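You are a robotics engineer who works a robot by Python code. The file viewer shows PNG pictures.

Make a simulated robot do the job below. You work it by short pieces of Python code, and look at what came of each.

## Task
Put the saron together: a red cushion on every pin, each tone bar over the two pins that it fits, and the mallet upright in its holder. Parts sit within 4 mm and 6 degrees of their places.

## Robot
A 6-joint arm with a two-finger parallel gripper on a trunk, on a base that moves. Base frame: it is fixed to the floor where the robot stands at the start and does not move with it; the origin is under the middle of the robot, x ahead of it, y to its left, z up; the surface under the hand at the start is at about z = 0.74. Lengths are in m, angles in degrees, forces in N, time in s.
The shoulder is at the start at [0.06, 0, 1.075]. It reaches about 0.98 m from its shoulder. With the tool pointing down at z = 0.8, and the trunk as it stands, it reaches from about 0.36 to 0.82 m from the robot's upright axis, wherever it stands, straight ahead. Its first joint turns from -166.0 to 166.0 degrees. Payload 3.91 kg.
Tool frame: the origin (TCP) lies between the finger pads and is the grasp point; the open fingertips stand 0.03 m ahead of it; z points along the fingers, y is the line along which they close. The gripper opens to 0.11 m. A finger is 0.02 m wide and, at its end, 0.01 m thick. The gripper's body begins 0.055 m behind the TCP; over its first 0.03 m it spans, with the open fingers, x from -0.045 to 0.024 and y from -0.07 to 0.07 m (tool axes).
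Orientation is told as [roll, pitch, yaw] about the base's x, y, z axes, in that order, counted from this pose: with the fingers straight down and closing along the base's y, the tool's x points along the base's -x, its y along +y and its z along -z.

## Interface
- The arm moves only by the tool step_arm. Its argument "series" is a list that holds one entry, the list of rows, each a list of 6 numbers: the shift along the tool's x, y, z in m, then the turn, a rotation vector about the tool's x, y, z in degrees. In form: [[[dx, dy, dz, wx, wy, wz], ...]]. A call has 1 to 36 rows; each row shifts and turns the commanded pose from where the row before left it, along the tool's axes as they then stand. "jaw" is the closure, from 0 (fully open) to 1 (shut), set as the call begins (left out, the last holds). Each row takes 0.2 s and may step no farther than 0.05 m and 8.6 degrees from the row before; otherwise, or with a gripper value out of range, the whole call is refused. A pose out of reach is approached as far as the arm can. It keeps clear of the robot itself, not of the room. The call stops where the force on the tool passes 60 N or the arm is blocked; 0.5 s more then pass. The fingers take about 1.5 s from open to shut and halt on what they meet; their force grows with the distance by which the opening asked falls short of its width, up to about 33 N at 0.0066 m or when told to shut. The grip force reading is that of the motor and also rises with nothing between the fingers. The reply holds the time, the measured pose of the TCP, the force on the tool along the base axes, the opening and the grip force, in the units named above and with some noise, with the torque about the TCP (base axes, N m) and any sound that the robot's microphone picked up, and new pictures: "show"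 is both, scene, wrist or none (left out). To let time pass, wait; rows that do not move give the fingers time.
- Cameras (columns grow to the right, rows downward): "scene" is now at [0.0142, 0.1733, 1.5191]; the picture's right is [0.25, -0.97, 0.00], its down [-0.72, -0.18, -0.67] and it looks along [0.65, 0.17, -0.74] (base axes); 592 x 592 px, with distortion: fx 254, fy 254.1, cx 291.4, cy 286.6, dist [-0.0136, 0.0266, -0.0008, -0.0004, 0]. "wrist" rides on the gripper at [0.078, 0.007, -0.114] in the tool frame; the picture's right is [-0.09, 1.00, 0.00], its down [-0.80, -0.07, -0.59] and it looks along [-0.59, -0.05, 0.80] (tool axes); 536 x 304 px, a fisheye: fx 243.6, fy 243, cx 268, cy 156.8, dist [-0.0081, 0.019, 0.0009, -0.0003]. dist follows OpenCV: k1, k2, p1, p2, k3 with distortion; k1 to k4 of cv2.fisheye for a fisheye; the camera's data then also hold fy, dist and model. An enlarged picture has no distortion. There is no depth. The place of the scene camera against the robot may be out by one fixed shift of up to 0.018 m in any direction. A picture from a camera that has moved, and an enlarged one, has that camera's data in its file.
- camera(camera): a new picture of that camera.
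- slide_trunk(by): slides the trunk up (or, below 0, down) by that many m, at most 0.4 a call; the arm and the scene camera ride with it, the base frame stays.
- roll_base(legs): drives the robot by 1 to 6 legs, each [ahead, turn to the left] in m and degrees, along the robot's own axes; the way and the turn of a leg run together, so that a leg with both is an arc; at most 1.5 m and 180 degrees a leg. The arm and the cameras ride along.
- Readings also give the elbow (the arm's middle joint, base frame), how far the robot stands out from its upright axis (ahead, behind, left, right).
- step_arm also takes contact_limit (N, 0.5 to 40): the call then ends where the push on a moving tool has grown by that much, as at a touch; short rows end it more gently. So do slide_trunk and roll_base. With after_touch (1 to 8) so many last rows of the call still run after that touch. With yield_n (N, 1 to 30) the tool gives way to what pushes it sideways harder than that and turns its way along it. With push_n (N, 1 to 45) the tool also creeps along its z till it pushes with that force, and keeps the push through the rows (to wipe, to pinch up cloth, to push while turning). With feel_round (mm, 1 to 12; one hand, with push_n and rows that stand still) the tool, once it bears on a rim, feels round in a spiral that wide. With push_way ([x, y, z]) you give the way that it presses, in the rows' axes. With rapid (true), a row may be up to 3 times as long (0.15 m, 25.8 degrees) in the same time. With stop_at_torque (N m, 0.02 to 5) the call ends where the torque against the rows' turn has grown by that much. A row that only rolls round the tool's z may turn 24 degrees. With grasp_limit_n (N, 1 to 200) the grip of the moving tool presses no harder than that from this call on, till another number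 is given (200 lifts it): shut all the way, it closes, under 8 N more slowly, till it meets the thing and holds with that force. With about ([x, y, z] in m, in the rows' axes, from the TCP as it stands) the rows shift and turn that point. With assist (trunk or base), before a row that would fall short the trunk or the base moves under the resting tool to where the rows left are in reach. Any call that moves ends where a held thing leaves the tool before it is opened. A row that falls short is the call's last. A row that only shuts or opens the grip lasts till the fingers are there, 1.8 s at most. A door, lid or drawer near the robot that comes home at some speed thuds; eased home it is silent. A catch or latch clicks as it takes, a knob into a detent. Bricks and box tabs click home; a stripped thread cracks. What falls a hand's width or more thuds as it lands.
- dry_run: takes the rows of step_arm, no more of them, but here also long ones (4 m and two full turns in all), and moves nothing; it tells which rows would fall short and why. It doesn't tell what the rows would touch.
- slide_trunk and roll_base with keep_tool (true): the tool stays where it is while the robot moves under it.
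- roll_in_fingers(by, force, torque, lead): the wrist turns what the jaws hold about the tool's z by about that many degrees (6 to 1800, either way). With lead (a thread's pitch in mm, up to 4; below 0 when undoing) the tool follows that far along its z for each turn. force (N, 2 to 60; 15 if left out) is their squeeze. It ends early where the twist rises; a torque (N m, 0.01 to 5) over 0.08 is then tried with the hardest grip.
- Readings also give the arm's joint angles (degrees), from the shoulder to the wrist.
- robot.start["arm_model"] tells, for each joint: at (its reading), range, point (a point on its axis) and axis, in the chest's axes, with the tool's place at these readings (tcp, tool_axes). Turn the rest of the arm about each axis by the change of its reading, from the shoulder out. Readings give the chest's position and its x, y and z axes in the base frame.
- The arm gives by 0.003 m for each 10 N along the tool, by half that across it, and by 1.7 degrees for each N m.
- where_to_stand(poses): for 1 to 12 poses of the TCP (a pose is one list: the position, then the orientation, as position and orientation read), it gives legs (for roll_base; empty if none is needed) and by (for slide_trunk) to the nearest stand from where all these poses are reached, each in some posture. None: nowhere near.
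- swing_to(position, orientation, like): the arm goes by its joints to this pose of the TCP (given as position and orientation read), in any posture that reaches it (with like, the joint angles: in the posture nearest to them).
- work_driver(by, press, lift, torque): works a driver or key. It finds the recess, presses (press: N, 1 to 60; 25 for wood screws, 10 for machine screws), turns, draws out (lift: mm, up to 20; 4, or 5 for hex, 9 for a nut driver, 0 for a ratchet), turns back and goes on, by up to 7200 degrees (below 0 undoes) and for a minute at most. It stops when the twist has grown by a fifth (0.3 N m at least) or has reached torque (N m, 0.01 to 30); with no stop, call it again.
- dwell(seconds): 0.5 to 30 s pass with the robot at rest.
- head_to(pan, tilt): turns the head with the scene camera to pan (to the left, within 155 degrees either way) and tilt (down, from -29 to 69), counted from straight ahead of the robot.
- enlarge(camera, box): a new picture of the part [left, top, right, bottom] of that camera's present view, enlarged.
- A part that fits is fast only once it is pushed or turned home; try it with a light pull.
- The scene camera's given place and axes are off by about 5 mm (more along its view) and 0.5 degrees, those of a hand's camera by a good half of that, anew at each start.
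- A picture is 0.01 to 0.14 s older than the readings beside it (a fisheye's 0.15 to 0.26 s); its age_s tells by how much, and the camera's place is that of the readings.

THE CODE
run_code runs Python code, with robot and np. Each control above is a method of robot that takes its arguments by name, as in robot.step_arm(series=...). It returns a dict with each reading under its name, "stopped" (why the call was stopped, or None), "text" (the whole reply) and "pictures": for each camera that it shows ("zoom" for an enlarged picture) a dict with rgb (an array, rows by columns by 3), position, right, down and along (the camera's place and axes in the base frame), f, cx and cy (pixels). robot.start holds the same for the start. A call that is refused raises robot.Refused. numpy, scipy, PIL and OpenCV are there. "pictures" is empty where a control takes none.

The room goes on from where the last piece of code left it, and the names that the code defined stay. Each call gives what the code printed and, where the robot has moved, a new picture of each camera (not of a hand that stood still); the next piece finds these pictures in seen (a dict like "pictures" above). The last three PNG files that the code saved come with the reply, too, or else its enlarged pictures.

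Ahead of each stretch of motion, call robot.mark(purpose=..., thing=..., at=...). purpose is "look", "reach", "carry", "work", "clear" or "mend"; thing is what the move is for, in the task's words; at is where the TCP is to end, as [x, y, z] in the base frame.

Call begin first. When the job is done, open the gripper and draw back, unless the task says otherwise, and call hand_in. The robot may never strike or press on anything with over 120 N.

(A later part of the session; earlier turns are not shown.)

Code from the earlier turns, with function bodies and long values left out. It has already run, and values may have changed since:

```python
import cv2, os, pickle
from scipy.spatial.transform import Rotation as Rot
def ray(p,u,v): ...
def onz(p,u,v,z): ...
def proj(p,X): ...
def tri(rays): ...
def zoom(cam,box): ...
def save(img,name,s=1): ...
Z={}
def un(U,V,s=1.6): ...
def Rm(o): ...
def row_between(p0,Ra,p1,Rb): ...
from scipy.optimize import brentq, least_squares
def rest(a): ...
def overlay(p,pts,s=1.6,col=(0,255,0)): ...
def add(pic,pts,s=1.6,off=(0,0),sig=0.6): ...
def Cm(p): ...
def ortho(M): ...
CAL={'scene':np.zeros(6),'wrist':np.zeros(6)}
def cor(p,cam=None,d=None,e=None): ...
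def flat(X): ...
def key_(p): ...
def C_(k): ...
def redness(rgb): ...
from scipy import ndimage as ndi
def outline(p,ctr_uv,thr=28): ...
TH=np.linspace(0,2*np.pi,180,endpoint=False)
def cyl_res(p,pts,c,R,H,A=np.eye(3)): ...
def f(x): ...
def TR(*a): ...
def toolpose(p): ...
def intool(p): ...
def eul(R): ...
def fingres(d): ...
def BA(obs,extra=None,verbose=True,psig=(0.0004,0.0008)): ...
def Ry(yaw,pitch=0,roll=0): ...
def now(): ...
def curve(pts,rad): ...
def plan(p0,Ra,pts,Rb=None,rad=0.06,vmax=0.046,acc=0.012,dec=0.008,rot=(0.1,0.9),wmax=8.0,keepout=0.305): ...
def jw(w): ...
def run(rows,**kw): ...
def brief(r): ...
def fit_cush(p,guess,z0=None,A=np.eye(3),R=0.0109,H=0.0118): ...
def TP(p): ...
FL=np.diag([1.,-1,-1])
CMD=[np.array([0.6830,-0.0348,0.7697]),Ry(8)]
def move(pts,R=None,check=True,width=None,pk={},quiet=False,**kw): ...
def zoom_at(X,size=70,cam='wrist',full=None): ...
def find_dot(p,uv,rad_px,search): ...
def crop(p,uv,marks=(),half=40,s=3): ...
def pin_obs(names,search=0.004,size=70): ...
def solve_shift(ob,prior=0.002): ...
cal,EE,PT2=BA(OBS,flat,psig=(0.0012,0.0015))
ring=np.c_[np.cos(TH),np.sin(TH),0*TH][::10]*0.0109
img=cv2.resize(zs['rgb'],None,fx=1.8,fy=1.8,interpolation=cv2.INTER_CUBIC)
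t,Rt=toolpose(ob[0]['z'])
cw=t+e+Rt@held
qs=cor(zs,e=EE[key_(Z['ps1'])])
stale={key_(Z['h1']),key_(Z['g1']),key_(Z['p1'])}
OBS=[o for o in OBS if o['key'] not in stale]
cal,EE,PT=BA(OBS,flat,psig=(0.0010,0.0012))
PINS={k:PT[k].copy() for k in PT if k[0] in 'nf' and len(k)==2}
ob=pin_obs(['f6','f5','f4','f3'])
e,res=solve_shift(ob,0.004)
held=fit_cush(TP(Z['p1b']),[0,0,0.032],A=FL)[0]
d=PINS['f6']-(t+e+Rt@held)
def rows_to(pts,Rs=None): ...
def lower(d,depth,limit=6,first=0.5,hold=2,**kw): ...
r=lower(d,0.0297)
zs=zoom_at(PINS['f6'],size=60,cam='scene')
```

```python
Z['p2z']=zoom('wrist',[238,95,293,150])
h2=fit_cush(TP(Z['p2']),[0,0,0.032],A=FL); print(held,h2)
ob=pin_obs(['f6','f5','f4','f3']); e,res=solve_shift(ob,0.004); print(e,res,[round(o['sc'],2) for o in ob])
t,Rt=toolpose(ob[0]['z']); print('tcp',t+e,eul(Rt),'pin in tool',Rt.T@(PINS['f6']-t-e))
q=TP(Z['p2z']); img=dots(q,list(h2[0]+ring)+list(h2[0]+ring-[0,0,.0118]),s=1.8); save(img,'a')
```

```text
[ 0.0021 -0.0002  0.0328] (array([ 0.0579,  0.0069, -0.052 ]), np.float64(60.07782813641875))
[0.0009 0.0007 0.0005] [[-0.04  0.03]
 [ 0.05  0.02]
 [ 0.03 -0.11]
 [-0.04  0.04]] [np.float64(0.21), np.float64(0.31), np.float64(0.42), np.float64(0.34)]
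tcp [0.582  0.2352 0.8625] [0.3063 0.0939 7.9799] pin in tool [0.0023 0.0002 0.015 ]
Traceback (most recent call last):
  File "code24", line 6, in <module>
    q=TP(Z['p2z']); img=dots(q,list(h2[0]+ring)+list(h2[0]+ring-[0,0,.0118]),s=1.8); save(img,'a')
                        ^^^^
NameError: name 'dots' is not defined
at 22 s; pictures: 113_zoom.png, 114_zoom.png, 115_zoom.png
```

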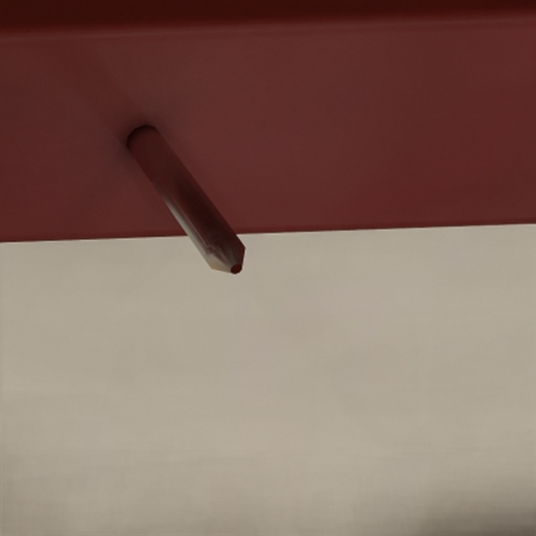

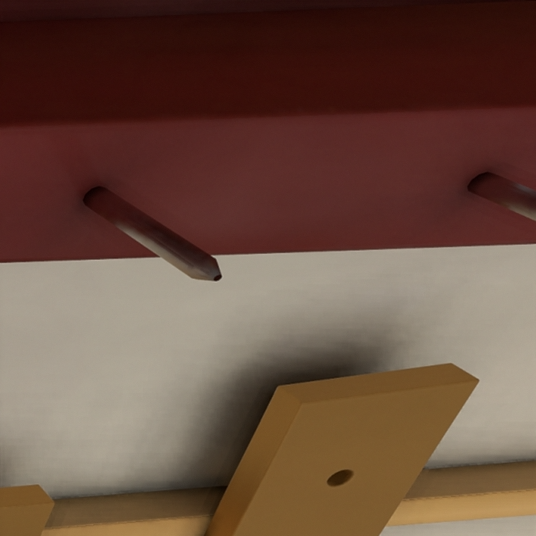

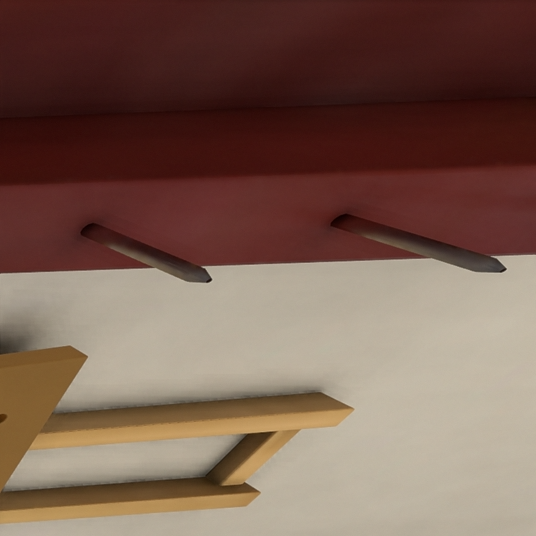

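```python
def dots(p,Xs,s=1.8,col=(0,255,0),img=None):
    img=cv2.resize(p['rgb'],None,fx=s,fy=s,interpolation=cv2.INTER_CUBIC) if img is None else img
    for X in Xs:
        u,v=proj(p,X)
        if abs(u)<3000 and abs(v)<3000: cv2.circle(img,(int(((u+.5)*s-.5)*16),int(((v+.5)*s-.5)*16)),20,col,-1,cv2.LINE_AA,4)
    return img
CMD[0][2]=0.8611
r=lower(np.array([0,0,-0.001]),0.0110,limit=10)
ob=pin_obs(['f6','f5','f4','f3']); e,res=solve_shift(ob,0.004); t,Rt=toolpose(ob[0]['z']); print('tcp',t+e,'pin in tool',Rt.T@(PINS['f6']-t-e))
Z['p3']=zoom('wrist',[218,70,318,170]); zs=zoom_at(PINS['f6']-[0,0,.02],size=60,cam='scene'); save(np.hstack([Z['p3']['rgb'],zs['rgb'][:536]]),'a')
```

```text
lower t 23.3 pos [0.5817, 0.2366, 0.849] ori [0.3, 0.0, 8.0] F [0.6, 1.7, 1.4] w 0.0197 gf 12.3 stop None [0.13, 1.63, 1.6] read-cmd [ 0.6  1.5 -0.1]
tcp [0.582  0.235  0.8504] pin in tool [0.0023 0.0004 0.0028]
at 23 s; pictures: scene, wrist, a.png
```

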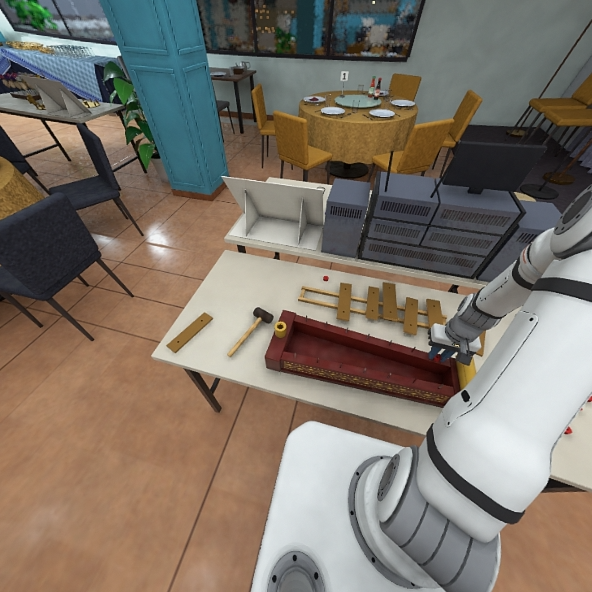

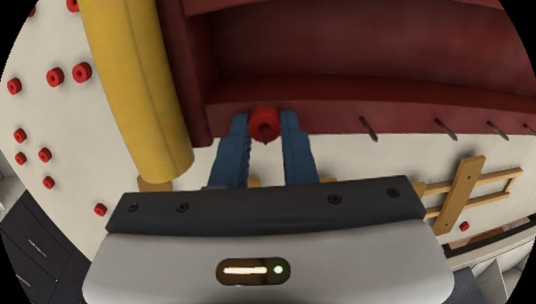

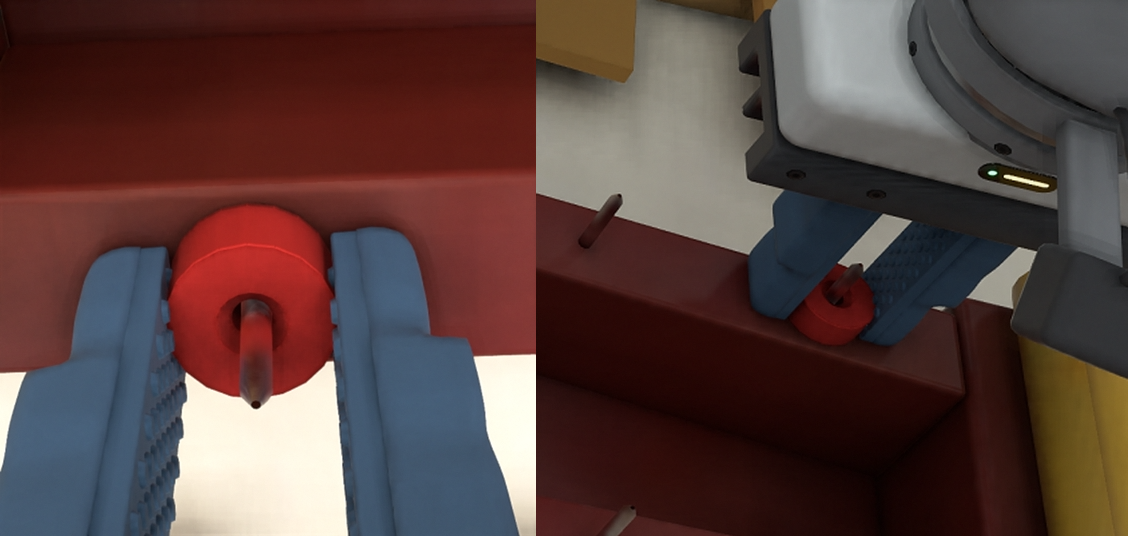

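```python
SH=np.array([0.163,0.3185])
# saron frame: origin mid of pair 3, a = toward far row, b = toward left
mid=np.array([(PINS['n%d'%i]+PINS['f%d'%i])/2 for i in range(7)]); SO=mid[3].copy(); b_=mid[0]-mid[6]; b_[2]=0; b_/=np.linalg.norm(b_); a_=np.array([b_[1],-b_[0],0]); SYAW=np.degrees(np.arctan2(a_[1],a_[0])); print('saron yaw',SYAW)
ZR=SO[2]-0.030; ZT=ZR-0.079
def sframe(X): X=np.atleast_2d(X)-SO; return np.c_[X@a_,X@b_,X[:,2]+SO[2]]
print('roll',sframe([0.480,0.145,0.833]),'holder',sframe(PT['hold']))
def boxd(P,lo,hi): q=np.maximum(np.array(lo)-P,P-np.array(hi)); return np.linalg.norm(np.maximum(q,0),axis=1)+np.minimum(q.max(1),0)
def grid(lo,hi,st=0.01): return np.array(np.meshgrid(*[np.linspace(l,h,max(2,int(np.ceil((h-l)/st))+1)) for l,h in zip(lo,hi)])).reshape(3,-1).T
def hand_pts(w):
    f=np.r_[grid([-.01,w/2,.012],[.01,w/2+.01,.032]),grid([-.011,w/2,-.055],[.011,w/2+.018,.012])]
    return np.r_[f,f*[1,-1,1],grid([-.045,-.07,-.12],[.024,.07,-.055],.015),grid([.055,-.015,-.15],[.105,.03,-.095],.015)]
hb=sframe(PT['hold'])[0]
def clearance(Q,Rs,w,skip=(0,0),extra=None):
    H=hand_pts(w); H=H if extra is None else np.r_[H,extra]; out={}
    for i in range(skip[0],len(Q)-skip[1]):
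        P=sframe(H@Rs[i].T+Q[i])
        ds=dict(roll=np.maximum(np.hypot(P[:,1]+0.287,P[:,2]-0.833)-0.023,np.abs(P[:,0])-0.072).min(),box=boxd(P,[-.098,-.305,.7],[.098,.30,ZR+.003]).min(),
                holder=np.maximum(np.hypot(P[:,0]-hb[0],P[:,1]-hb[1])-0.02,P[:,2]-hb[2]).min(),table=(P[:,2]-ZT).min())
        pp=sframe(np.array(list(PINS.values())));D=np.maximum(np.linalg.norm(P[:,None,:2]-pp[None,:,:2],axis=2)-0.002,P[:,None,2]-pp[None,:,2]);ds['pins']=D.min()
        for k in ds: out[k]=min(out.get(k,1),round(ds[k]*1e3,1))
    return out
def via(A,B,z,rmin=0.325):
    A=np.array(A[:2]);B=np.array(B[:2]);ts=np.linspace(0,1,50);L=A+(B-A)*ts[:,None];d=np.linalg.norm(L-SH,axis=1)
    if d.min()>=min(rmin,d[0],d[-1])-1e-4: return []
    for push in np.arange(0.01,0.2,0.005):
        m=(A+B)/2; m=m+(m-SH)/np.linalg.norm(m-SH)*push
        Lq=(1-ts[:,None])**2*A+2*ts[:,None]*(1-ts[:,None])*(2*m-(A+B)/2)+ts[:,None]**2*B
        if np.linalg.norm(Lq-SH,axis=1).min()>=min(rmin,d[0],d[-1])-1e-4: break
    return [[*Lq[i],z] for i in (15,34)]
def go(target,R,zt,r0,r1,w_model,width=None,hold=1,minclear=None,dry=False,extra=None,pk={},**kw):
    v=via(CMD[0],target,zt); pts=[[*CMD[0][:2],zt]]+v+[[*target[:2],zt],target]
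    rows,Q,Rs=plan(CMD[0],CMD[1],pts,R,rad=[r0]+[0.1]*len(v)+[r1],**{**dict(dec=0.006,rot=(0.15,0.8)),**pk})
    cl=clearance(Q,Rs,w_model,extra=extra); rows+= [[0]*6]*hold
    d=robot.dry_run(series=[rows])
    if dry or 'every row is in reach' not in d['text'] or min(cl['roll'],cl['holder'])<(minclear or 6) or cl['pins']<3:
        print(len(rows),cl,d['text'])
        if dry: return
        raise RuntimeError('path')
    if width is not None: kw['jaw']=jw(width)
    r=run(rows,**kw); CMD[0],CMD[1]=Q[-1].copy(),Rs[-1]
    print('go %d rows;'%len(rows),brief(r),'read-cmd',np.round((np.array(r['position'])-Q[-1])*1e3,1),'clear',{k:float(x) for k,x in cl.items() if x<15})
    if r['stopped']: raise RuntimeError(r['text'])
    return r
def guided(q,c0,A,zfix=True,R=0.0109,H=0.0118,search=5):
    a=ndi.gaussian_filter(q['rgb'].astype(float),(0.8,0.8,0)); sat=(a[...,0]-0.5*(a[...,1]+a[...,2]))/(a.sum(2)/3+15)
    c=np.array(c0,float)
    for it,sr in enumerate([search*2.5,search,3]):
        th=np.radians(np.r_[-48:48.1:2]); rings=[]
        loc=np.r_[np.c_[np.cos(th),np.sin(th),0*th]*R,np.c_[-np.cos(th),np.sin(th),0*th]*R+[0,0,H]]
        nrm=np.r_[np.c_[np.cos(th),np.sin(th),0*th],np.c_[-np.cos(th),np.sin(th),0*th]]
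        uv=proj(q,loc@A.T+c); tg=proj(q,(loc+np.cross([0,0,1],nrm)*1e-4)@A.T+c)-uv; n=np.c_[tg[:,1],-tg[:,0]]; n/=np.linalg.norm(n,axis=1)[:,None]; n*=np.sign((n*(uv-uv.mean(0))).sum(1))[:,None]
        s=np.arange(-sr,sr+.01,.25); P=uv[:,None]+n[:,None]*s[None,:,None]
        val=np.stack([ndi.map_coordinates(a[...,k],[P[...,1],P[...,0]],order=1,mode='nearest') for k in range(3)],-1)
        sv=ndi.map_coordinates(sat,[P[...,1],P[...,0]],order=1,mode='nearest')
        dv=np.linalg.norm(np.gradient(val,axis=1),axis=2)*(np.gradient(sv,axis=1)<0)
        k=dv.argmax(1); wgt=np.clip(dv-0.5*dv.max(1,keepdims=True),0,None)*(np.abs(s[None]-s[k][:,None])<2.5); off=(wgt*s).sum(1)/(wgt.sum(1)+1e-9)
        pts=uv+n*off[:,None]
        F=lambda x:((proj(q,loc@A.T+(np.r_[x,c0[2]] if zfix else x))-pts)*n).sum(1)
        so=least_squares(F,c[:2] if zfix else c,x_scale=0.001,loss='cauchy',f_scale=0.7); c=np.r_[so.x,c0[2]] if zfix else so.x
    return c,float(np.median(np.abs(so.fun)))
for k in ['g1','g2','p1b','p2','p3']: print(k,guided(TP(Z[k]),[0.002,0,0.0322],FL),guided(TP(Z[k]),[0.002,0,0.0322],FL,False))
def release(w,thing):
    robot.mark(purpose='clear',thing=thing,at=[float(x) for x in CMD[0]+[0,0,0.05]])
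    r=run([[0]*6],jaw=jw(w)); print('open',brief(r))
    if r['width']<w-0.004: r=run([[0]*6]*2); print('open',brief(r))
    return r
ZG=0.7706+0.0027
def reach_cushion(n,yaw=8,pitch=0,dry=False):
    R=Ry(yaw,pitch); lift=0.0097*np.sin(np.radians(abs(pitch)))
    tip=np.array([PT[n][0],PT[n][1],ZG-0.032+lift]); tcp=tip-R@[0,0,0.032]
    if pitch: tcp=tcp+ (R@[0,0,1])*[1,1,0]*(0.006-0.0027-lift)/np.cos(np.radians(pitch))
    if not dry: robot.mark(purpose='reach',thing='red cushion',at=[float(x) for x in tcp])
    r=go(tcp,R,0.925,0.04,0.08,0.038,dry=dry)
    if dry: return
    A=R.T@Rot.from_euler('z',yaw+180,degrees=True).as_matrix()
    z=zoom('wrist',[218,80,318,180]); Z['pre']=z
    c,rms=fit_cush(TP(z),R.T@(np.r_[PT[n][:2],ZT+0.0003]-tcp),A=A); print(n,'in tool',c*1e3,round(rms,2),'mean F',r.get('mean force'))
    return c,A,rms
release(0.038,'red cushion')
c,A,rms=reach_cushion('c12'); save(dots(TP(Z['pre']),list(c+ring@A.T)+list(c+(ring+[0,0,.0118])@A.T),s=1),'a')
```

```text
saron yaw 8.389903534857854
roll [[-0.0657 -0.2784  0.833 ]] holder [[-0.0004  0.2708  0.8588]]
g1 (array([ 0.0024, -0.0003,  0.0322]), 0.24784560364875885) (array([ 0.0024, -0.0003,  0.0322]), 0.2478012669738594)
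g2 (array([ 0.0025, -0.0001,  0.0322]), 0.24971206313564773) (array([ 0.0027, -0.0001,  0.0318]), 0.21701939495727518)
p1b (array([ 0.0024, -0.0001,  0.0322]), 0.171883661415704) (array([ 0.0025, -0.0001,  0.032 ]), 0.21464349311602304)
p2 (array([ 0.0026, -0.0001,  0.0322]), 0.23725153900689122) (array([ 0.0026, -0.0001,  0.0323]), 0.22373908330850695)
p3 (array([ 0.0025, -0.0001,  0.0322]), 0.5182872812886832) (array([ 0.0021, -0.0002,  0.0329]), 0.25630598445610897)
open t 24.1 pos [0.5817, 0.2368, 0.849] ori [0.3, 0.1, 8.0] F [-0.5, 1.3, 0.1] w 0.038 gf 0.1 stop None
18 {'roll': 1, 'box': 1, 'holder': 1, 'table': 1, 'pins': 1} every row is in reach
Traceback (most recent call last):
  File "code26", line 81, in <module>
    c,A,rms=reach_cushion('c12'); save(dots(TP(Z['pre']),list(c+ring@A.T)+list(c+(ring+[0,0,.0118])@A.T),s=1),'a')
            ~~~~~~~~~~~~~^^^^^^^
  File "code26", line 74, in reach_cushion
    r=go(tcp,R,0.925,0.04,0.08,0.038,dry=dry)
  File "code26", line 39, in go
    raise RuntimeError('path')
RuntimeError: path
at 24 s; pictures: scene, wrist
```

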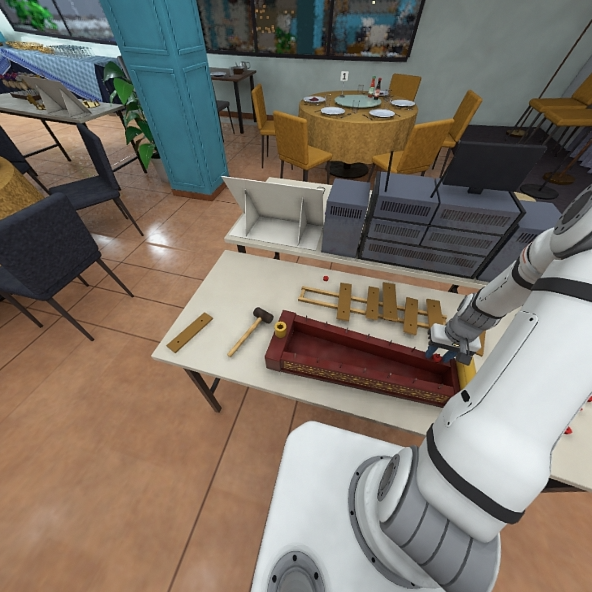

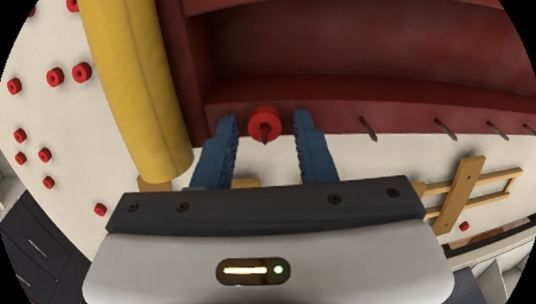

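```python
def clearance(Q,Rs,w,skip=(0,0),extra=None):
    H=hand_pts(w); H=H if extra is None else np.r_[H,extra]; out={}
    pp=sframe(np.array(list(PINS.values())))
    QQ=[];RR=[]
    for i in range(skip[0],len(Q)-skip[1]):
        if i>skip[0]: QQ.append((Q[i]+Q[i-1])/2);RR.append(Rs[i])
        QQ.append(Q[i]);RR.append(Rs[i])
    for q,Rq in zip(QQ,RR):
        P=sframe(H@Rq.T+q)
        ds=dict(roll=np.maximum(np.hypot(P[:,1]+0.2784,P[:,2]-0.833)-0.023,np.abs(P[:,0])-0.068).min(),box=boxd(P,[-.098,-.298,.7],[.098,.298,ZR]).min(),
                holder=np.maximum(np.hypot(P[:,0]-hb[0],P[:,1]-hb[1])-0.02,P[:,2]-hb[2]).min(),table=(P[:,2]-ZT).min())
        D=np.maximum(np.linalg.norm(P[:,None,:2]-pp[None,:,:2],axis=2)-0.002,P[:,None,2]-pp[None,:,2]);ds['pins']=D.min()
        for k in ds: out[k]=min(out.get(k,999),round(float(ds[k])*1e3,1))
    return out
c,A,rms=reach_cushion('c12'); save(dots(TP(Z['pre']),list(c+ring@A.T)+list(c+(ring+[0,0,.0118])@A.T),s=1),'a')
```

```text
go 18 rows; t 27.9 pos [0.7878, -0.0357, 0.7731] ori [0.3, 0.0, 8.0] F [-0.5, 0.8, -0.2] w 0.0379 gf 0.0 stop None read-cmd [-0.1  0.  -0.2] clear {'box': 10.7, 'table': 2.8}
c12 in tool [-0.7609 -1.3712 35.4529] 0.29 mean F None
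at 28 s; pictures: scene, wrist, a.png
```

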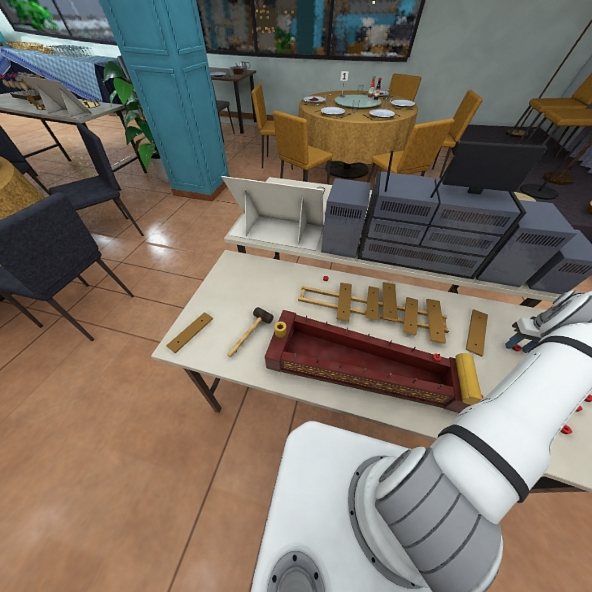

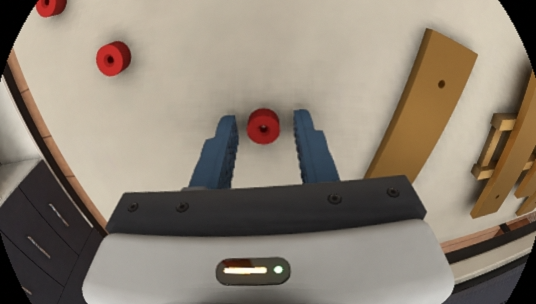

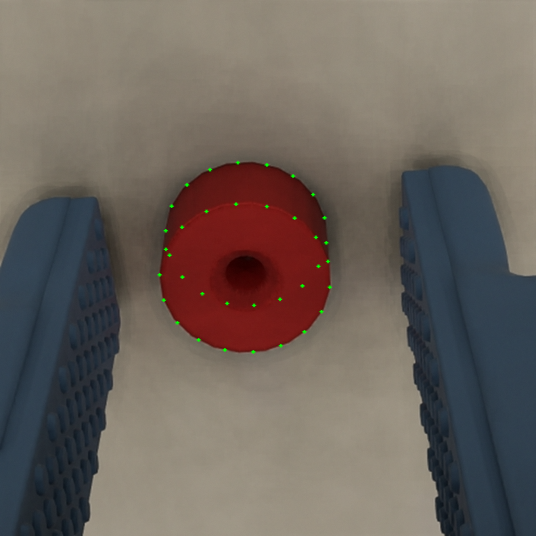

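```python
GOFF=np.array([-0.0008,0,-0.0013])   # command frame minus map frame, updated as I go
def grip_cushion(c,A):
    r=run([[0]*6],jaw=1.0,grasp_limit_n=14); print('grip',brief(r))
    if not 0.0185<r['width']<0.0225: raise RuntimeError('grip width')
    z=zoom('wrist',[218,80,318,180]); Z['post']=z
    c0=np.array([c[0],-0.0001,c[2]]); h,m=guided(TP(z),c0,A); h2,m2=guided(TP(z),h,A,False)
    print('held',h*1e3,round(m,2),'free',h2*1e3,round(m2,2))
    return guided(TP(z),(h*0.6+h2*0.4),A)[0]
def neighbours(n,k=3):
    i=int(n[1]); return sorted([n[0]+str(j) for j in range(7) if abs(j-i)<=k],key=lambda m:abs(int(m[1])-i))[:5]
def locate(names,minsc=0.1,search=0.004):
    ob=[o for o in pin_obs(names,search) if o['sc']>minsc]; e,res=solve_shift(ob,0.003)
    t,Rt=toolpose(ob[0]['z']); return t+e,Rt,ob,res
def hover_cushion(n,held,A,yaw=8,pitch=0,zt=0.945):
    R=Ry(yaw,pitch); tg=PINS[n]-R@held+GOFF
    robot.mark(purpose='carry',thing='red cushion',at=[float(x) for x in tg-[0,0,.03]])
    r=go(tg+[0,0,0.029],R,zt,0.085,0.028,0.022,hold=2,extra=held+ring@A.T)
    z=zoom('wrist',[218,70,318,170]); Z['hov']=z; h,m=guided(TP(z),held,A)
    t,Rt,ob,res=locate(neighbours(n))
    d=PINS[n]-(t+Rt@h)
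    print('held',h*1e3,round(m,2),'pins',[(o['n'],round(float(o['sc']),2)) for o in ob],'maxres',np.abs(res).max(),'to go',d*1e3,'cmd-map',(CMD[0]-t)*1e3,'ori',eul(Rt))
    good=len(ob)>=3 and np.sort(np.abs(res).max(1))[2]<0.35 and m<0.7 and np.linalg.norm(h-held)<0.0008 and np.abs(d[:2]).max()<0.004 and abs(d[2]+0.029)<0.004
    return d,h,good,ob
held=grip_cushion(c,A)
d,h,good,ob=hover_cushion('n6',held,A); print(good)
save(np.vstack([np.hstack([dots(TP(Z['hov']),list(h+ring@A.T),s=1),np.zeros((536,240*len(ob)-536,3),np.uint8)]),np.hstack([crop(o['z'],o['uv'],[(o['uv'],(0,255,0))]) for o in ob])]),'a')
```

```text
grip t 29.5 pos [0.7889, -0.0339, 0.7724] ori [0.3, 0.1, 8.0] F [1.0, 0.2, -0.7] w 0.0204 gf 12.3 stop None
held [-1.4698 -0.1357 35.4529] 0.94 free [-0.7961 -0.08   34.1402] 0.22
go 19 rows; t 33.4 pos [0.4845, 0.2221, 0.9091] ori [0.3, 0.1, 8.0] F [0.0, 0.0, -0.2] w 0.0204 gf 12.2 stop None read-cmd [-2.1  0.5 -1. ] clear {'table': 11.8}
held [-1.1998 -0.1835 34.9278] 0.31 pins [('n6', 0.24), ('n5', 0.16), ('n4', 0.19), ('n3', 0.22)] maxres 0.12 to go [  1.2233   0.6276 -27.686 ] cmd-map [0.407  0.7352 0.0146] ori [ 0.282  -0.052   7.9274]
True
at 33 s; pictures: scene, wrist, a.png
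```

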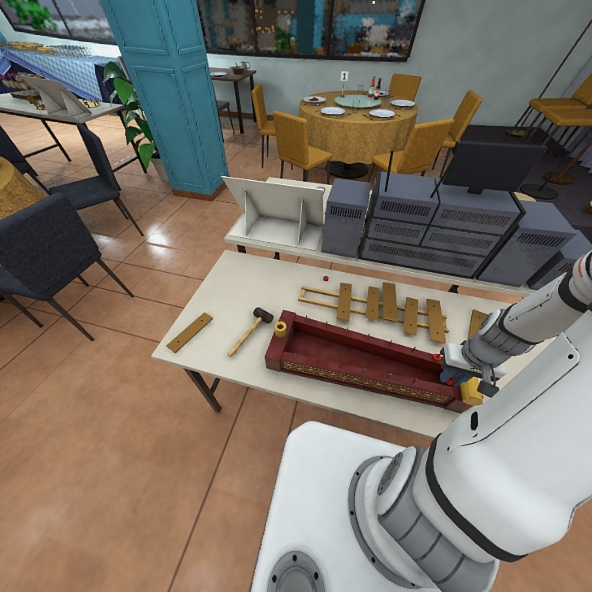

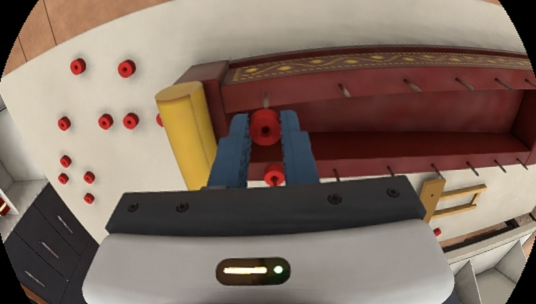

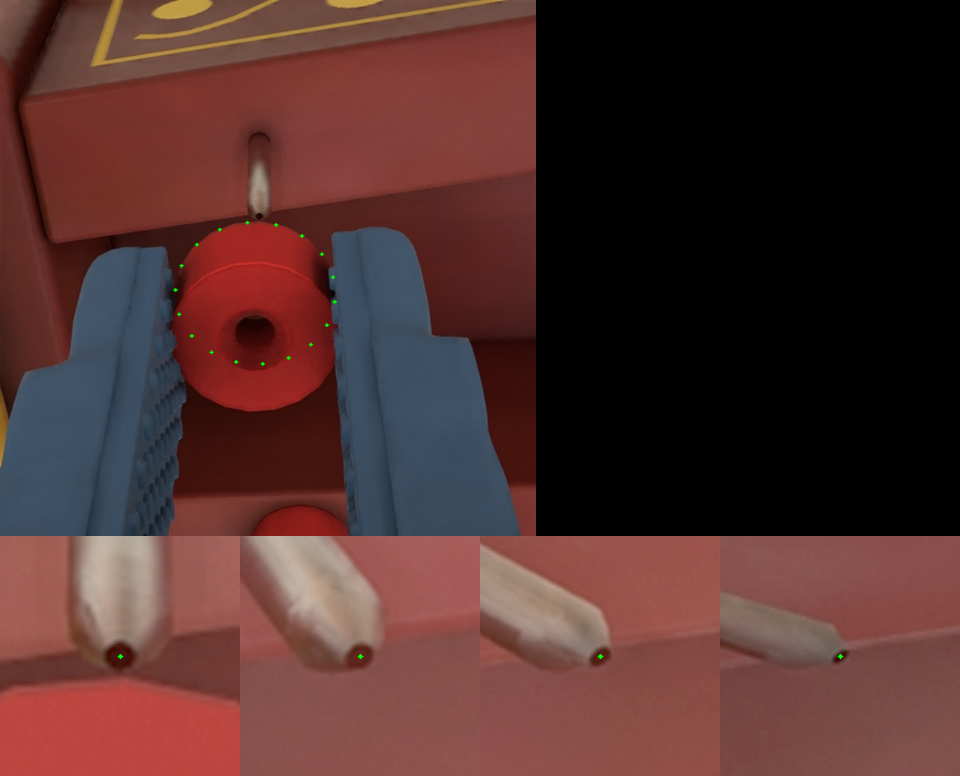

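```python
GOFF=np.array([0.0,0.0004,-0.0003])
def grip_cushion(c,A):
    r=run([[0]*6],jaw=1.0,grasp_limit_n=14); print('grip',brief(r))
    if not 0.0185<r['width']<0.0225: raise RuntimeError('grip width')
    z=zoom('wrist',[218,80,318,180]); Z['post']=z
    c0=np.array([c[0],-0.0001,c[2]]); h,m=guided(TP(z),c0,A); h2,m2=guided(TP(z),h,A,False)
    print('  free',h2*1e3,round(m2,2))
    if m2>0.6: raise RuntimeError('cushion fit')
    return guided(TP(z),h2+[-0.00013,0,0.00025],A)[0]
def seat_cushion(n,d,h):
    r=lower(d,0.0297,limit=11)
    if r['stopped']: r2=robot.dwell(seconds=0.5)
    t,Rt,ob,res=locate(neighbours(n)); rel=t+Rt@h-PINS[n]
    print('  cushion bottom minus pin tip',rel*1e3,[o['n'] for o in ob],np.abs(res).max())
    Z['seat']=zoom('wrist',[218,70,318,170])
    return (not r['stopped']) and abs(rel[2]+0.0297)<0.0015 and np.abs(rel[:2]).max()<0.0015
h2=guided(TP(Z['hov']),h,A,False)[0]; print(h2)
hh=guided(TP(Z['hov']),np.array([-0.0009,-0.0002,0.0344]),A)[0]; t,Rt,ob,res=locate(neighbours('n6')); d=PINS['n6']-(t+Rt@hh); print(d*1e3)
print(seat_cushion('n6',d,hh)); save(Z['seat'],'a')
```

```text
[-0.0009 -0.0001  0.0345]
[  1.5124   0.6335 -28.2144]
lower t 36.4 pos [0.4897, 0.2246, 0.8534] ori [0.3, 0.1, 8.0] F [-1.1, -0.4, -0.3] w 0.02 gf 11.5 stop None [-0.55, -0.54, 0.09] read-cmd [1.6 2.4 1.2]
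  cushion bottom minus pin tip [  0.6807   0.3106 -27.9751] ['n6', 'n4'] 0.12
False
at 36 s; pictures: scene, wrist, a.png
```

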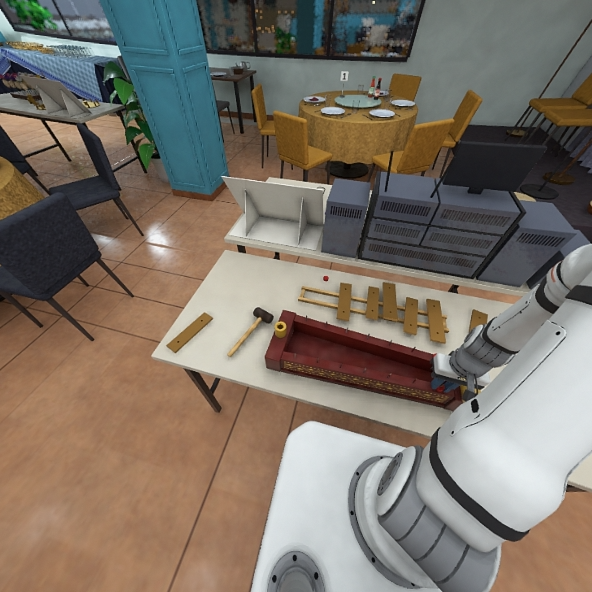

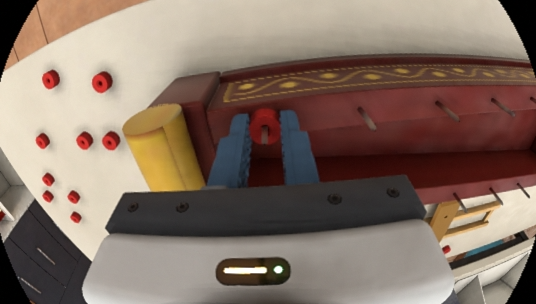

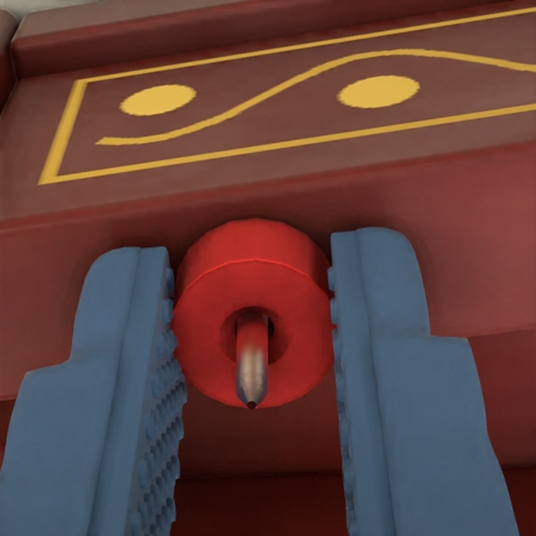

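```python
def locate(names,minsc=0.06,search=0.004):
    ob=[o for o in pin_obs(names,search) if o['sc']>minsc]; e,res=solve_shift(ob,0.003)
    t,Rt=toolpose(ob[0]['z']); return t+e,Rt,ob,res
def seat_cushion(n,d,h):
    r=lower(d,0.0305,limit=11)
    if r['stopped']: r2=robot.dwell(seconds=0.5)
    t,Rt,ob,res=locate(neighbours(n)); rel=t+Rt@h-PINS[n]
    print('  cushion bottom minus pin tip',rel*1e3,[o['n'] for o in ob],np.abs(res).max())
    Z['seat']=zoom('wrist',[218,70,318,170])
    return (not r['stopped']) and abs(rel[2]+0.0297)<0.002 and np.abs(rel[:2]).max()<0.0015
def after_release(n,h,A):
    z=zoom('wrist',[218,70,318,170]); Z['rel']=z; t,Rt,ob,res=locate(neighbours(n))
    c0=Rt.T@(PINS[n]-[0,0,0.030]-t); h2,m=guided(TP(z),c0,A,False); print('  released: cushion minus seat',(t+Rt@h2-PINS[n]+[0,0,.03])*1e3,round(m,2))
DONE={'f6':'c9'}
def cycle(cn,pn,yaw=8,pitch=0,pyaw=8):
    print('==',cn,'->',pn)
    c,A,rms=reach_cushion(cn,yaw,pitch)
    if abs(c[0]-(0 if not pitch else c[0]))>0.004 or abs(c[1])>0.004 or rms>1: raise RuntimeError('cushion not centred')
    held=grip_cushion(c,A)
    d,h,good,ob=hover_cushion(pn,held,A,pyaw,pitch)
    G.update(d=d,h=h,A=A,ob=ob,held=held)
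    if not good: save(dots(TP(Z['hov']),list(h+ring@A.T),s=1),'a'); raise RuntimeError('hover check')
    ok=seat_cushion(pn,d,h)
    if not ok: save(Z['seat'],'a'); raise RuntimeError('seat check')
    release(0.038,'red cushion'); after_release(pn,h,A); DONE[pn]=cn
G={}
release(0.038,'red cushion'); after_release('n6',hh,A); DONE['n6']='c12'; a1=Z['rel']['rgb']
cycle('c8','n5'); save(np.hstack([a1,Z['rel']['rgb']]),'a')
```

```text
open t 37.2 pos [0.4898, 0.2246, 0.8532] ori [0.3, 0.1, 8.0] F [0.3, -0.3, -0.8] w 0.0379 gf 0.0 stop None
  released: cushion minus seat [ 0.8054  0.1652 -0.2456] 0.27
== c8 -> n5
go 18 rows; t 41.1 pos [0.6764, -0.103, 0.7731] ori [0.3, 0.1, 8.0] F [0.2, -0.3, 0.3] w 0.0379 gf 0.1 stop None read-cmd [ 0.1  2.4 -0.2] clear {'box': 14.5, 'table': 2.8}
c8 in tool [-0.0856 -1.4724 35.6354] 0.34 mean F None
grip t 42.6 pos [0.6769, -0.103, 0.7734] ori [0.3, 0.2, 8.0] F [0.5, 0.0, 0.7] w 0.0211 gf 12.7 stop None
  free [-0.148  -0.1273 34.9528] 0.21
go 20 rows; t 46.7 pos [0.4731, 0.2894, 0.91] ori [0.2, 0.1, 8.0] F [-0.4, 0.2, -0.5] w 0.0211 gf 13.5 stop None read-cmd [-1.4  0.6 -1.4] clear {'table': 11.5}
held [-0.3121 -0.1604 35.2028] 0.32 pins [('n5', 0.3), ('n4', 0.19), ('n6', 0.1), ('n3', 0.19), ('n2', 0.18)] maxres 0.21 to go [  0.0487  -0.8481 -27.7183] cmd-map [ 0.0981 -0.3275  0.9817] ori [ 0.2127 -0.0645  8.0072]
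lower t 49.7 pos [0.4748, 0.2888, 0.8534] ori [0.2, 0.1, 8.0] F [-0.7, 0.0, -0.3] w 0.0211 gf 12.4 stop None [-0.32, -0.19, -0.13] read-cmd [0.3 0.9 0.2]
  cushion bottom minus pin tip [  0.688   -0.0319 -29.1721] ['n5', 'n4', 'n3', 'n2'] 0.19
open t 50.5 pos [0.4749, 0.2889, 0.8532] ori [0.2, 0.1, 8.0] F [0.2, 0.2, -0.4] w 0.0382 gf 0.0 stop None
  released: cushion minus seat [ 1.3333  0.0202 -0.7026] 0.24
at 51 s; pictures: scene, wrist, a.png
```

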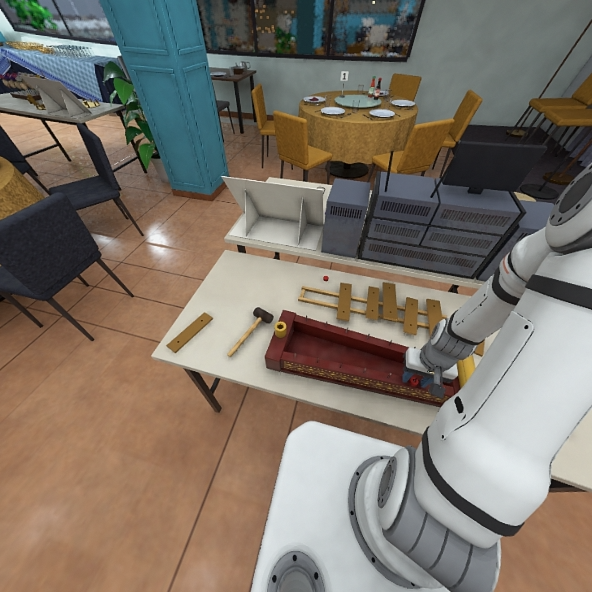

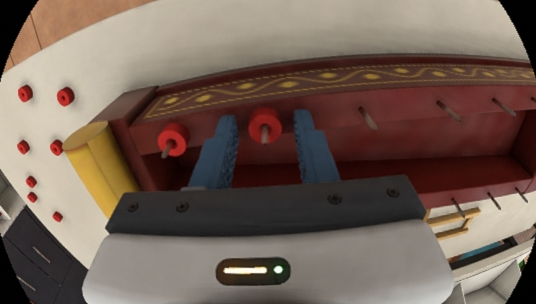

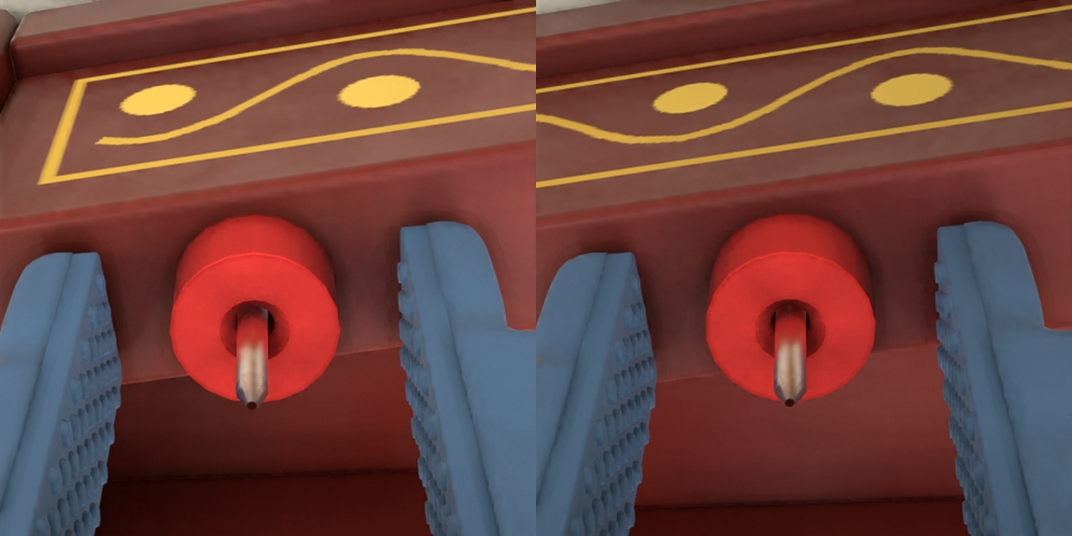

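```python
def seat_cushion(n,d,h):
    d=d+(np.array([-0.0005,0,0]) if n[0]=='n' else np.array([-0.0002,0.0001,0]))
    r=lower(d,0.0305,limit=11)
    if r['stopped']: r2=robot.dwell(seconds=0.5)
    t,Rt,ob,res=locate(neighbours(n)); rel=t+Rt@h-PINS[n]
    print('  cushion bottom minus pin tip',rel*1e3,[o['n'] for o in ob],np.abs(res).max())
    Z['seat']=zoom('wrist',[218,70,318,170])
    return (not r['stopped']) and abs(rel[2]+0.0297)<0.002 and np.abs(rel[:2]).max()<0.0015
ims=[]
for cn,pn in [('c11','n4'),('c10','n3'),('c7','n2')]:
    cycle(cn,pn); ims.append(Z['rel']['rgb'][130:450,110:430])
save(np.hstack(ims),'a')
reach_cushion('c13',-28,-16,dry=True); reach_cushion('c6',98,-15,dry=True); reach_cushion('c2',8,0,dry=True)
```

```text
== c11 -> n4
go 21 rows; t 54.9 pos [0.7368, -0.1378, 0.7706] ori [0.2, 0.1, 8.0] F [-0.3, 0.2, 0.3] w 0.0382 gf 0.0 stop None read-cmd [-0.7  0.4 -2.7] clear {'table': 2.8}
c11 in tool [-1.4162 -1.0117 35.0099] 0.31 mean F None
grip t 56.8 pos [0.7368, -0.137, 0.7719] ori [0.2, 0.1, 8.0] F [0.2, 0.2, -0.5] w 0.0206 gf 12.5 stop None
  free [-0.6412 -0.0819 33.4392] 0.22
go 23 rows; t 61.5 pos [0.4588, 0.3568, 0.9103] ori [0.2, 0.1, 8.0] F [0.5, 0.1, 0.2] w 0.0206 gf 12.0 stop None read-cmd [-1.3  1.3  0.4] clear {'table': 12.8}
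held [-0.8366 -0.1507 33.6892] 0.39 pins [('n4', 0.29), ('n3', 0.17), ('n5', 0.14), ('n2', 0.2), ('n6', 0.16)] maxres 0.24 to go [  0.8129  -0.0203 -28.5984] cmd-map [0.9039 0.3691 0.1023] ori [ 0.0504 -0.0563  7.9787]
lower t 64.5 pos [0.4602, 0.355, 0.852] ori [0.0, 0.0, 8.0] F [-3.5, -1.1, 1.9] w 0.0206 gf 12.1 stop None [-2.81, -1.2, 2.32] read-cmd [-0.2 -0.4  1.2]
  cushion bottom minus pin tip [  0.5074   0.1181 -29.6966] ['n4', 'n3', 'n2'] 0.15
open t 65.7 pos [0.4603, 0.355, 0.8518] ori [0.1, -0.1, 8.0] F [-0.7, -0.3, 0.3] w 0.0376 gf 0.1 stop None
  released: cushion minus seat [ 1.3836  0.1744 -1.0939] 0.27
== c10 -> n3
go 23 rows; t 70.5 pos [0.6864, -0.1868, 0.7733] ori [0.1, -0.1, 8.0] F [0.4, -0.4, 0.4] w 0.0376 gf 0.0 stop None read-cmd [-1.1  1.3  0. ] clear {'box': 12.9, 'table': 2.8}
c10 in tool [-0.5448 -1.0003 36.3037] 0.29 mean F None
grip t 72.1 pos [0.6869, -0.1874, 0.7729] ori [0.1, 0.0, 8.0] F [0.0, 0.2, 0.8] w 0.0209 gf 11.5 stop None
  free [-0.7118 -0.1077 33.9007] 0.23
go 25 rows; t 77.2 pos [0.4459, 0.4227, 0.9104] ori [0.1, 0.0, 8.0] F [0.4, -0.4, -0.6] w 0.0209 gf 13.0 stop None read-cmd [-0.3  0.8  0. ] clear {'table': 12.3}
held [-0.9565 -0.1383 34.1507] 0.31 pins [('n3', 0.26), ('n2', 0.2), ('n4', 0.18), ('n1', 0.21), ('n5', 0.21)] maxres 0.2 to go [  0.1241  -0.4538 -28.7772] cmd-map [ 0.1533  0.0273 -0.0792] ori [0.1513 0.1092 8.0267]
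lower t 80.2 pos [0.4447, 0.4213, 0.8536] ori [0.1, 0.0, 8.0] F [0.3, 0.0, -0.8] w 0.0209 gf 12.1 stop None [-0.25, 0.18, 0.13] read-cmd [-1.1 -0.1  2.5]
  cushion bottom minus pin tip [  0.1797  -0.3911 -29.8549] ['n3', 'n2', 'n4', 'n5'] 2.44
open t 81.0 pos [0.4449, 0.4214, 0.8534] ori [0.1, 0.0, 8.0] F [0.0, 0.6, 0.0] w 0.0377 gf 0.1 stop None
  released: cushion minus seat [ 0.8359 -0.3894 -1.1393] 0.25
== c7 -> n2
go 23 rows; t 85.8 pos [0.6393, -0.1514, 0.7719] ori [0.2, -0.1, 7.9] F [0.0, -0.1, -0.1] w 0.0377 gf 0.1 stop None read-cmd [-1.1  0.8 -1.4] clear {'box': 13.5, 'table': 2.8}
c7 in tool [-1.5294 -0.6219 34.881 ] 0.31 mean F None
grip t 87.5 pos [0.6394, -0.151, 0.7723] ori [0.2, -0.1, 7.9] F [0.1, 0.3, -0.5] w 0.02 gf 11.9 stop None
  free [-0.8321 -0.1294 33.5879] 0.21
go 26 rows; t 92.9 pos [0.4328, 0.4891, 0.9114] ori [0.2, -0.1, 7.9] F [1.0, 0.5, -0.2] w 0.02 gf 11.7 stop None read-cmd [0.4 0.5 1.3] clear {'table': 12.4}
held [-1.1182 -0.1751 33.8379] 0.44 pins [('n2', 0.24), ('n1', 0.18), ('n3', 0.18), ('n0', 0.12), ('n4', 0.22)] maxres 0.22 to go [ -0.0649  -0.3446 -30.3644] cmd-map [ 0.0982  0.1483 -1.6639] ori [ 0.1685 -0.0474  8.0048]
lower t 96.0 pos [0.4322, 0.4894, 0.8513] ori [0.3, -0.1, 8.0] F [-1.2, 4.6, 5.1] w 0.02 gf 12.2 stop None [-1.61, 3.75, 4.43] read-cmd [0.4 1.1 2.1]
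  cushion bottom minus pin tip [  0.2011  -0.717  -30.0005] ['n2', 'n1', 'n3', 'n4'] 0.23
open t 97.2 pos [0.4322, 0.4895, 0.851] ori [0.2, -0.1, 7.9] F [-0.5, 0.5, -0.2] w 0.0379 gf 0.0 stop None
  released: cushion minus seat [ 0.8904 -0.615  -1.0053] 0.21
25 {'roll': 38.5, 'box': 11.6, 'holder': 114.0, 'table': 2.7, 'pins': 16.8} every row is in reach
26 {'roll': 24.6, 'box': 11.3, 'holder': 114.0, 'table': 2.7, 'pins': 16.8} every row is in reach
20 {'roll': 9.6, 'box': 11.6, 'holder': 114.0, 'table': 2.8, 'pins': 16.8} every row is in reach
at 97 s; pictures: scene, wrist, a.png
```

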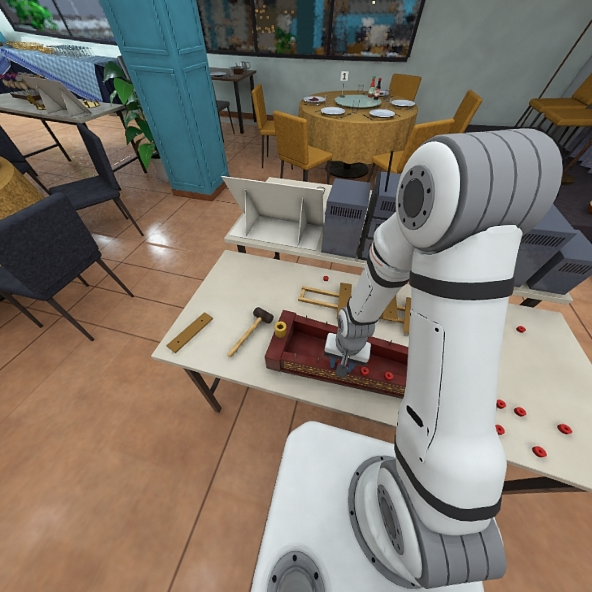

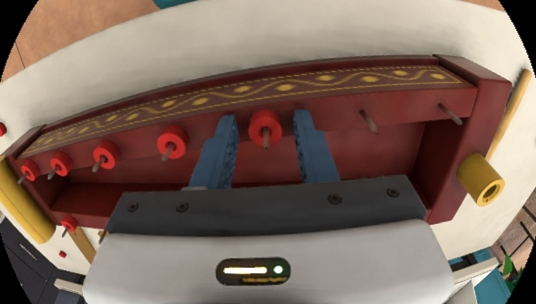

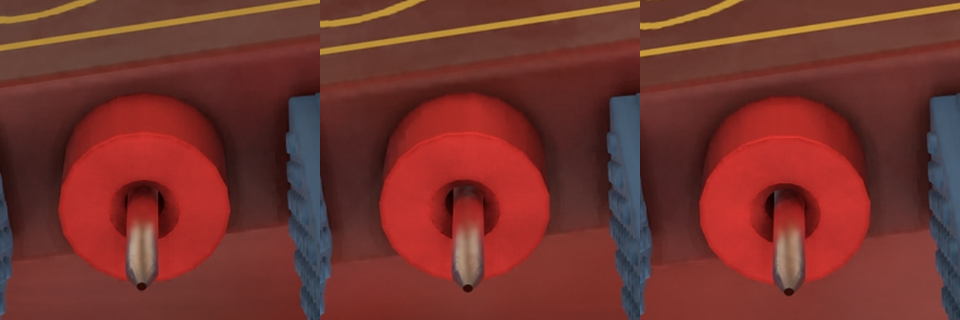

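```python
def reach_cushion(n,yaw=8,pitch=0,dry=False):
    R=Ry(yaw,pitch); lift=0.0097*np.sin(np.radians(abs(pitch)))
    tip=np.array([PT[n][0],PT[n][1],ZG-0.032+lift])+[0,-0.0007 if PT[n][1]<0.3 else 0,0]; tcp=tip-R@[0,0,0.032]
    if pitch: tcp=tcp+0.003*np.array([np.cos(np.radians(yaw)),np.sin(np.radians(yaw)),0])
    if not dry: robot.mark(purpose='reach',thing='red cushion',at=[float(x) for x in tcp])
    r=go(tcp,R,0.925,0.04,0.08,0.038,dry=dry)
    if dry: return
    A=R.T@Rot.from_euler('z',yaw+180,degrees=True).as_matrix()
    z=zoom('wrist',[218,80,318,180]); Z['pre']=z
    c,rms=fit_cush(TP(z),R.T@(np.r_[PT[n][:2],ZT+0.0003]-tcp),A=A); print(n,'in tool',c*1e3,round(rms,2),'expected',R.T@(np.r_[PT[n][:2],ZT+0.0003]-tcp)*1e3)
    return c,A,rms
def hover_cushion(n,held,A,yaw=8,pitch=0,zt=0.945):
    R=Ry(yaw,pitch); tg=PINS[n]-R@held+GOFF
    robot.mark(purpose='carry',thing='red cushion',at=[float(x) for x in tg-[0,0,.03]])
    r=go(tg+[0,0,0.029],R,zt,0.085,0.028,0.022,hold=3,extra=held+ring@A.T)
    z=zoom('wrist',[218,70,318,170]); Z['hov']=z; h,m=guided(TP(z),held,A)
    t,Rt,ob,res=locate(neighbours(n))
    d=PINS[n]-(t+Rt@h)
    print('held',h*1e3,round(m,2),'pins',[(o['n'],round(float(o['sc']),2)) for o in ob],'maxres',np.abs(res).max(),'to go',d*1e3,'cmd-map',(CMD[0]-t)*1e3,'ori',eul(Rt))
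    good=len(ob)>=3 and np.sort(np.abs(res).max(1))[2]<0.35 and m<0.7 and np.linalg.norm(h-held)<0.0008 and np.abs(d[:2]).max()<0.004 and abs(d[2]+0.029)<0.004
    return d,h,good,ob
def seat_cushion(n,d,h):
    d=d+(np.array([-0.0004,0.0001,0]) if n[0]=='n' else np.array([-0.0002,0.0001,0]))
    r=lower(d,0.0302,limit=11)
    if r['stopped']: r2=robot.dwell(seconds=0.5)
    t,Rt,ob,res=locate(neighbours(n)); rel=t+Rt@h-PINS[n]
    print('  cushion bottom minus pin tip',rel*1e3,[o['n'] for o in ob],np.abs(res).max())
    Z['seat']=zoom('wrist',[218,70,318,170])
    return (not r['stopped']) and abs(rel[2]+0.0297)<0.002 and np.abs(rel[:2]).max()<0.0015
c,A,rms=reach_cushion('c13',-28,-16)
save(dots(TP(Z['pre']),list(c+ring@A.T)+list(c+(ring+[0,0,.0118])@A.T),s=1),'a')
```

```text
go 25 rows; t 102.4 pos [0.8739, -0.057, 0.7737] ori [0.4, -16.0, -28.0] F [0.2, 0.4, 0.8] w 0.0379 gf 0.0 stop None read-cmd [-0.8 -0.3 -1. ] clear {'box': 11.7, 'table': 2.7}
c13 in tool [ 2.5937  1.6925 38.0803] 0.29 expected [ 4.6145  0.6181 36.0164]
at 102 s; pictures: scene, wrist, a.png
```

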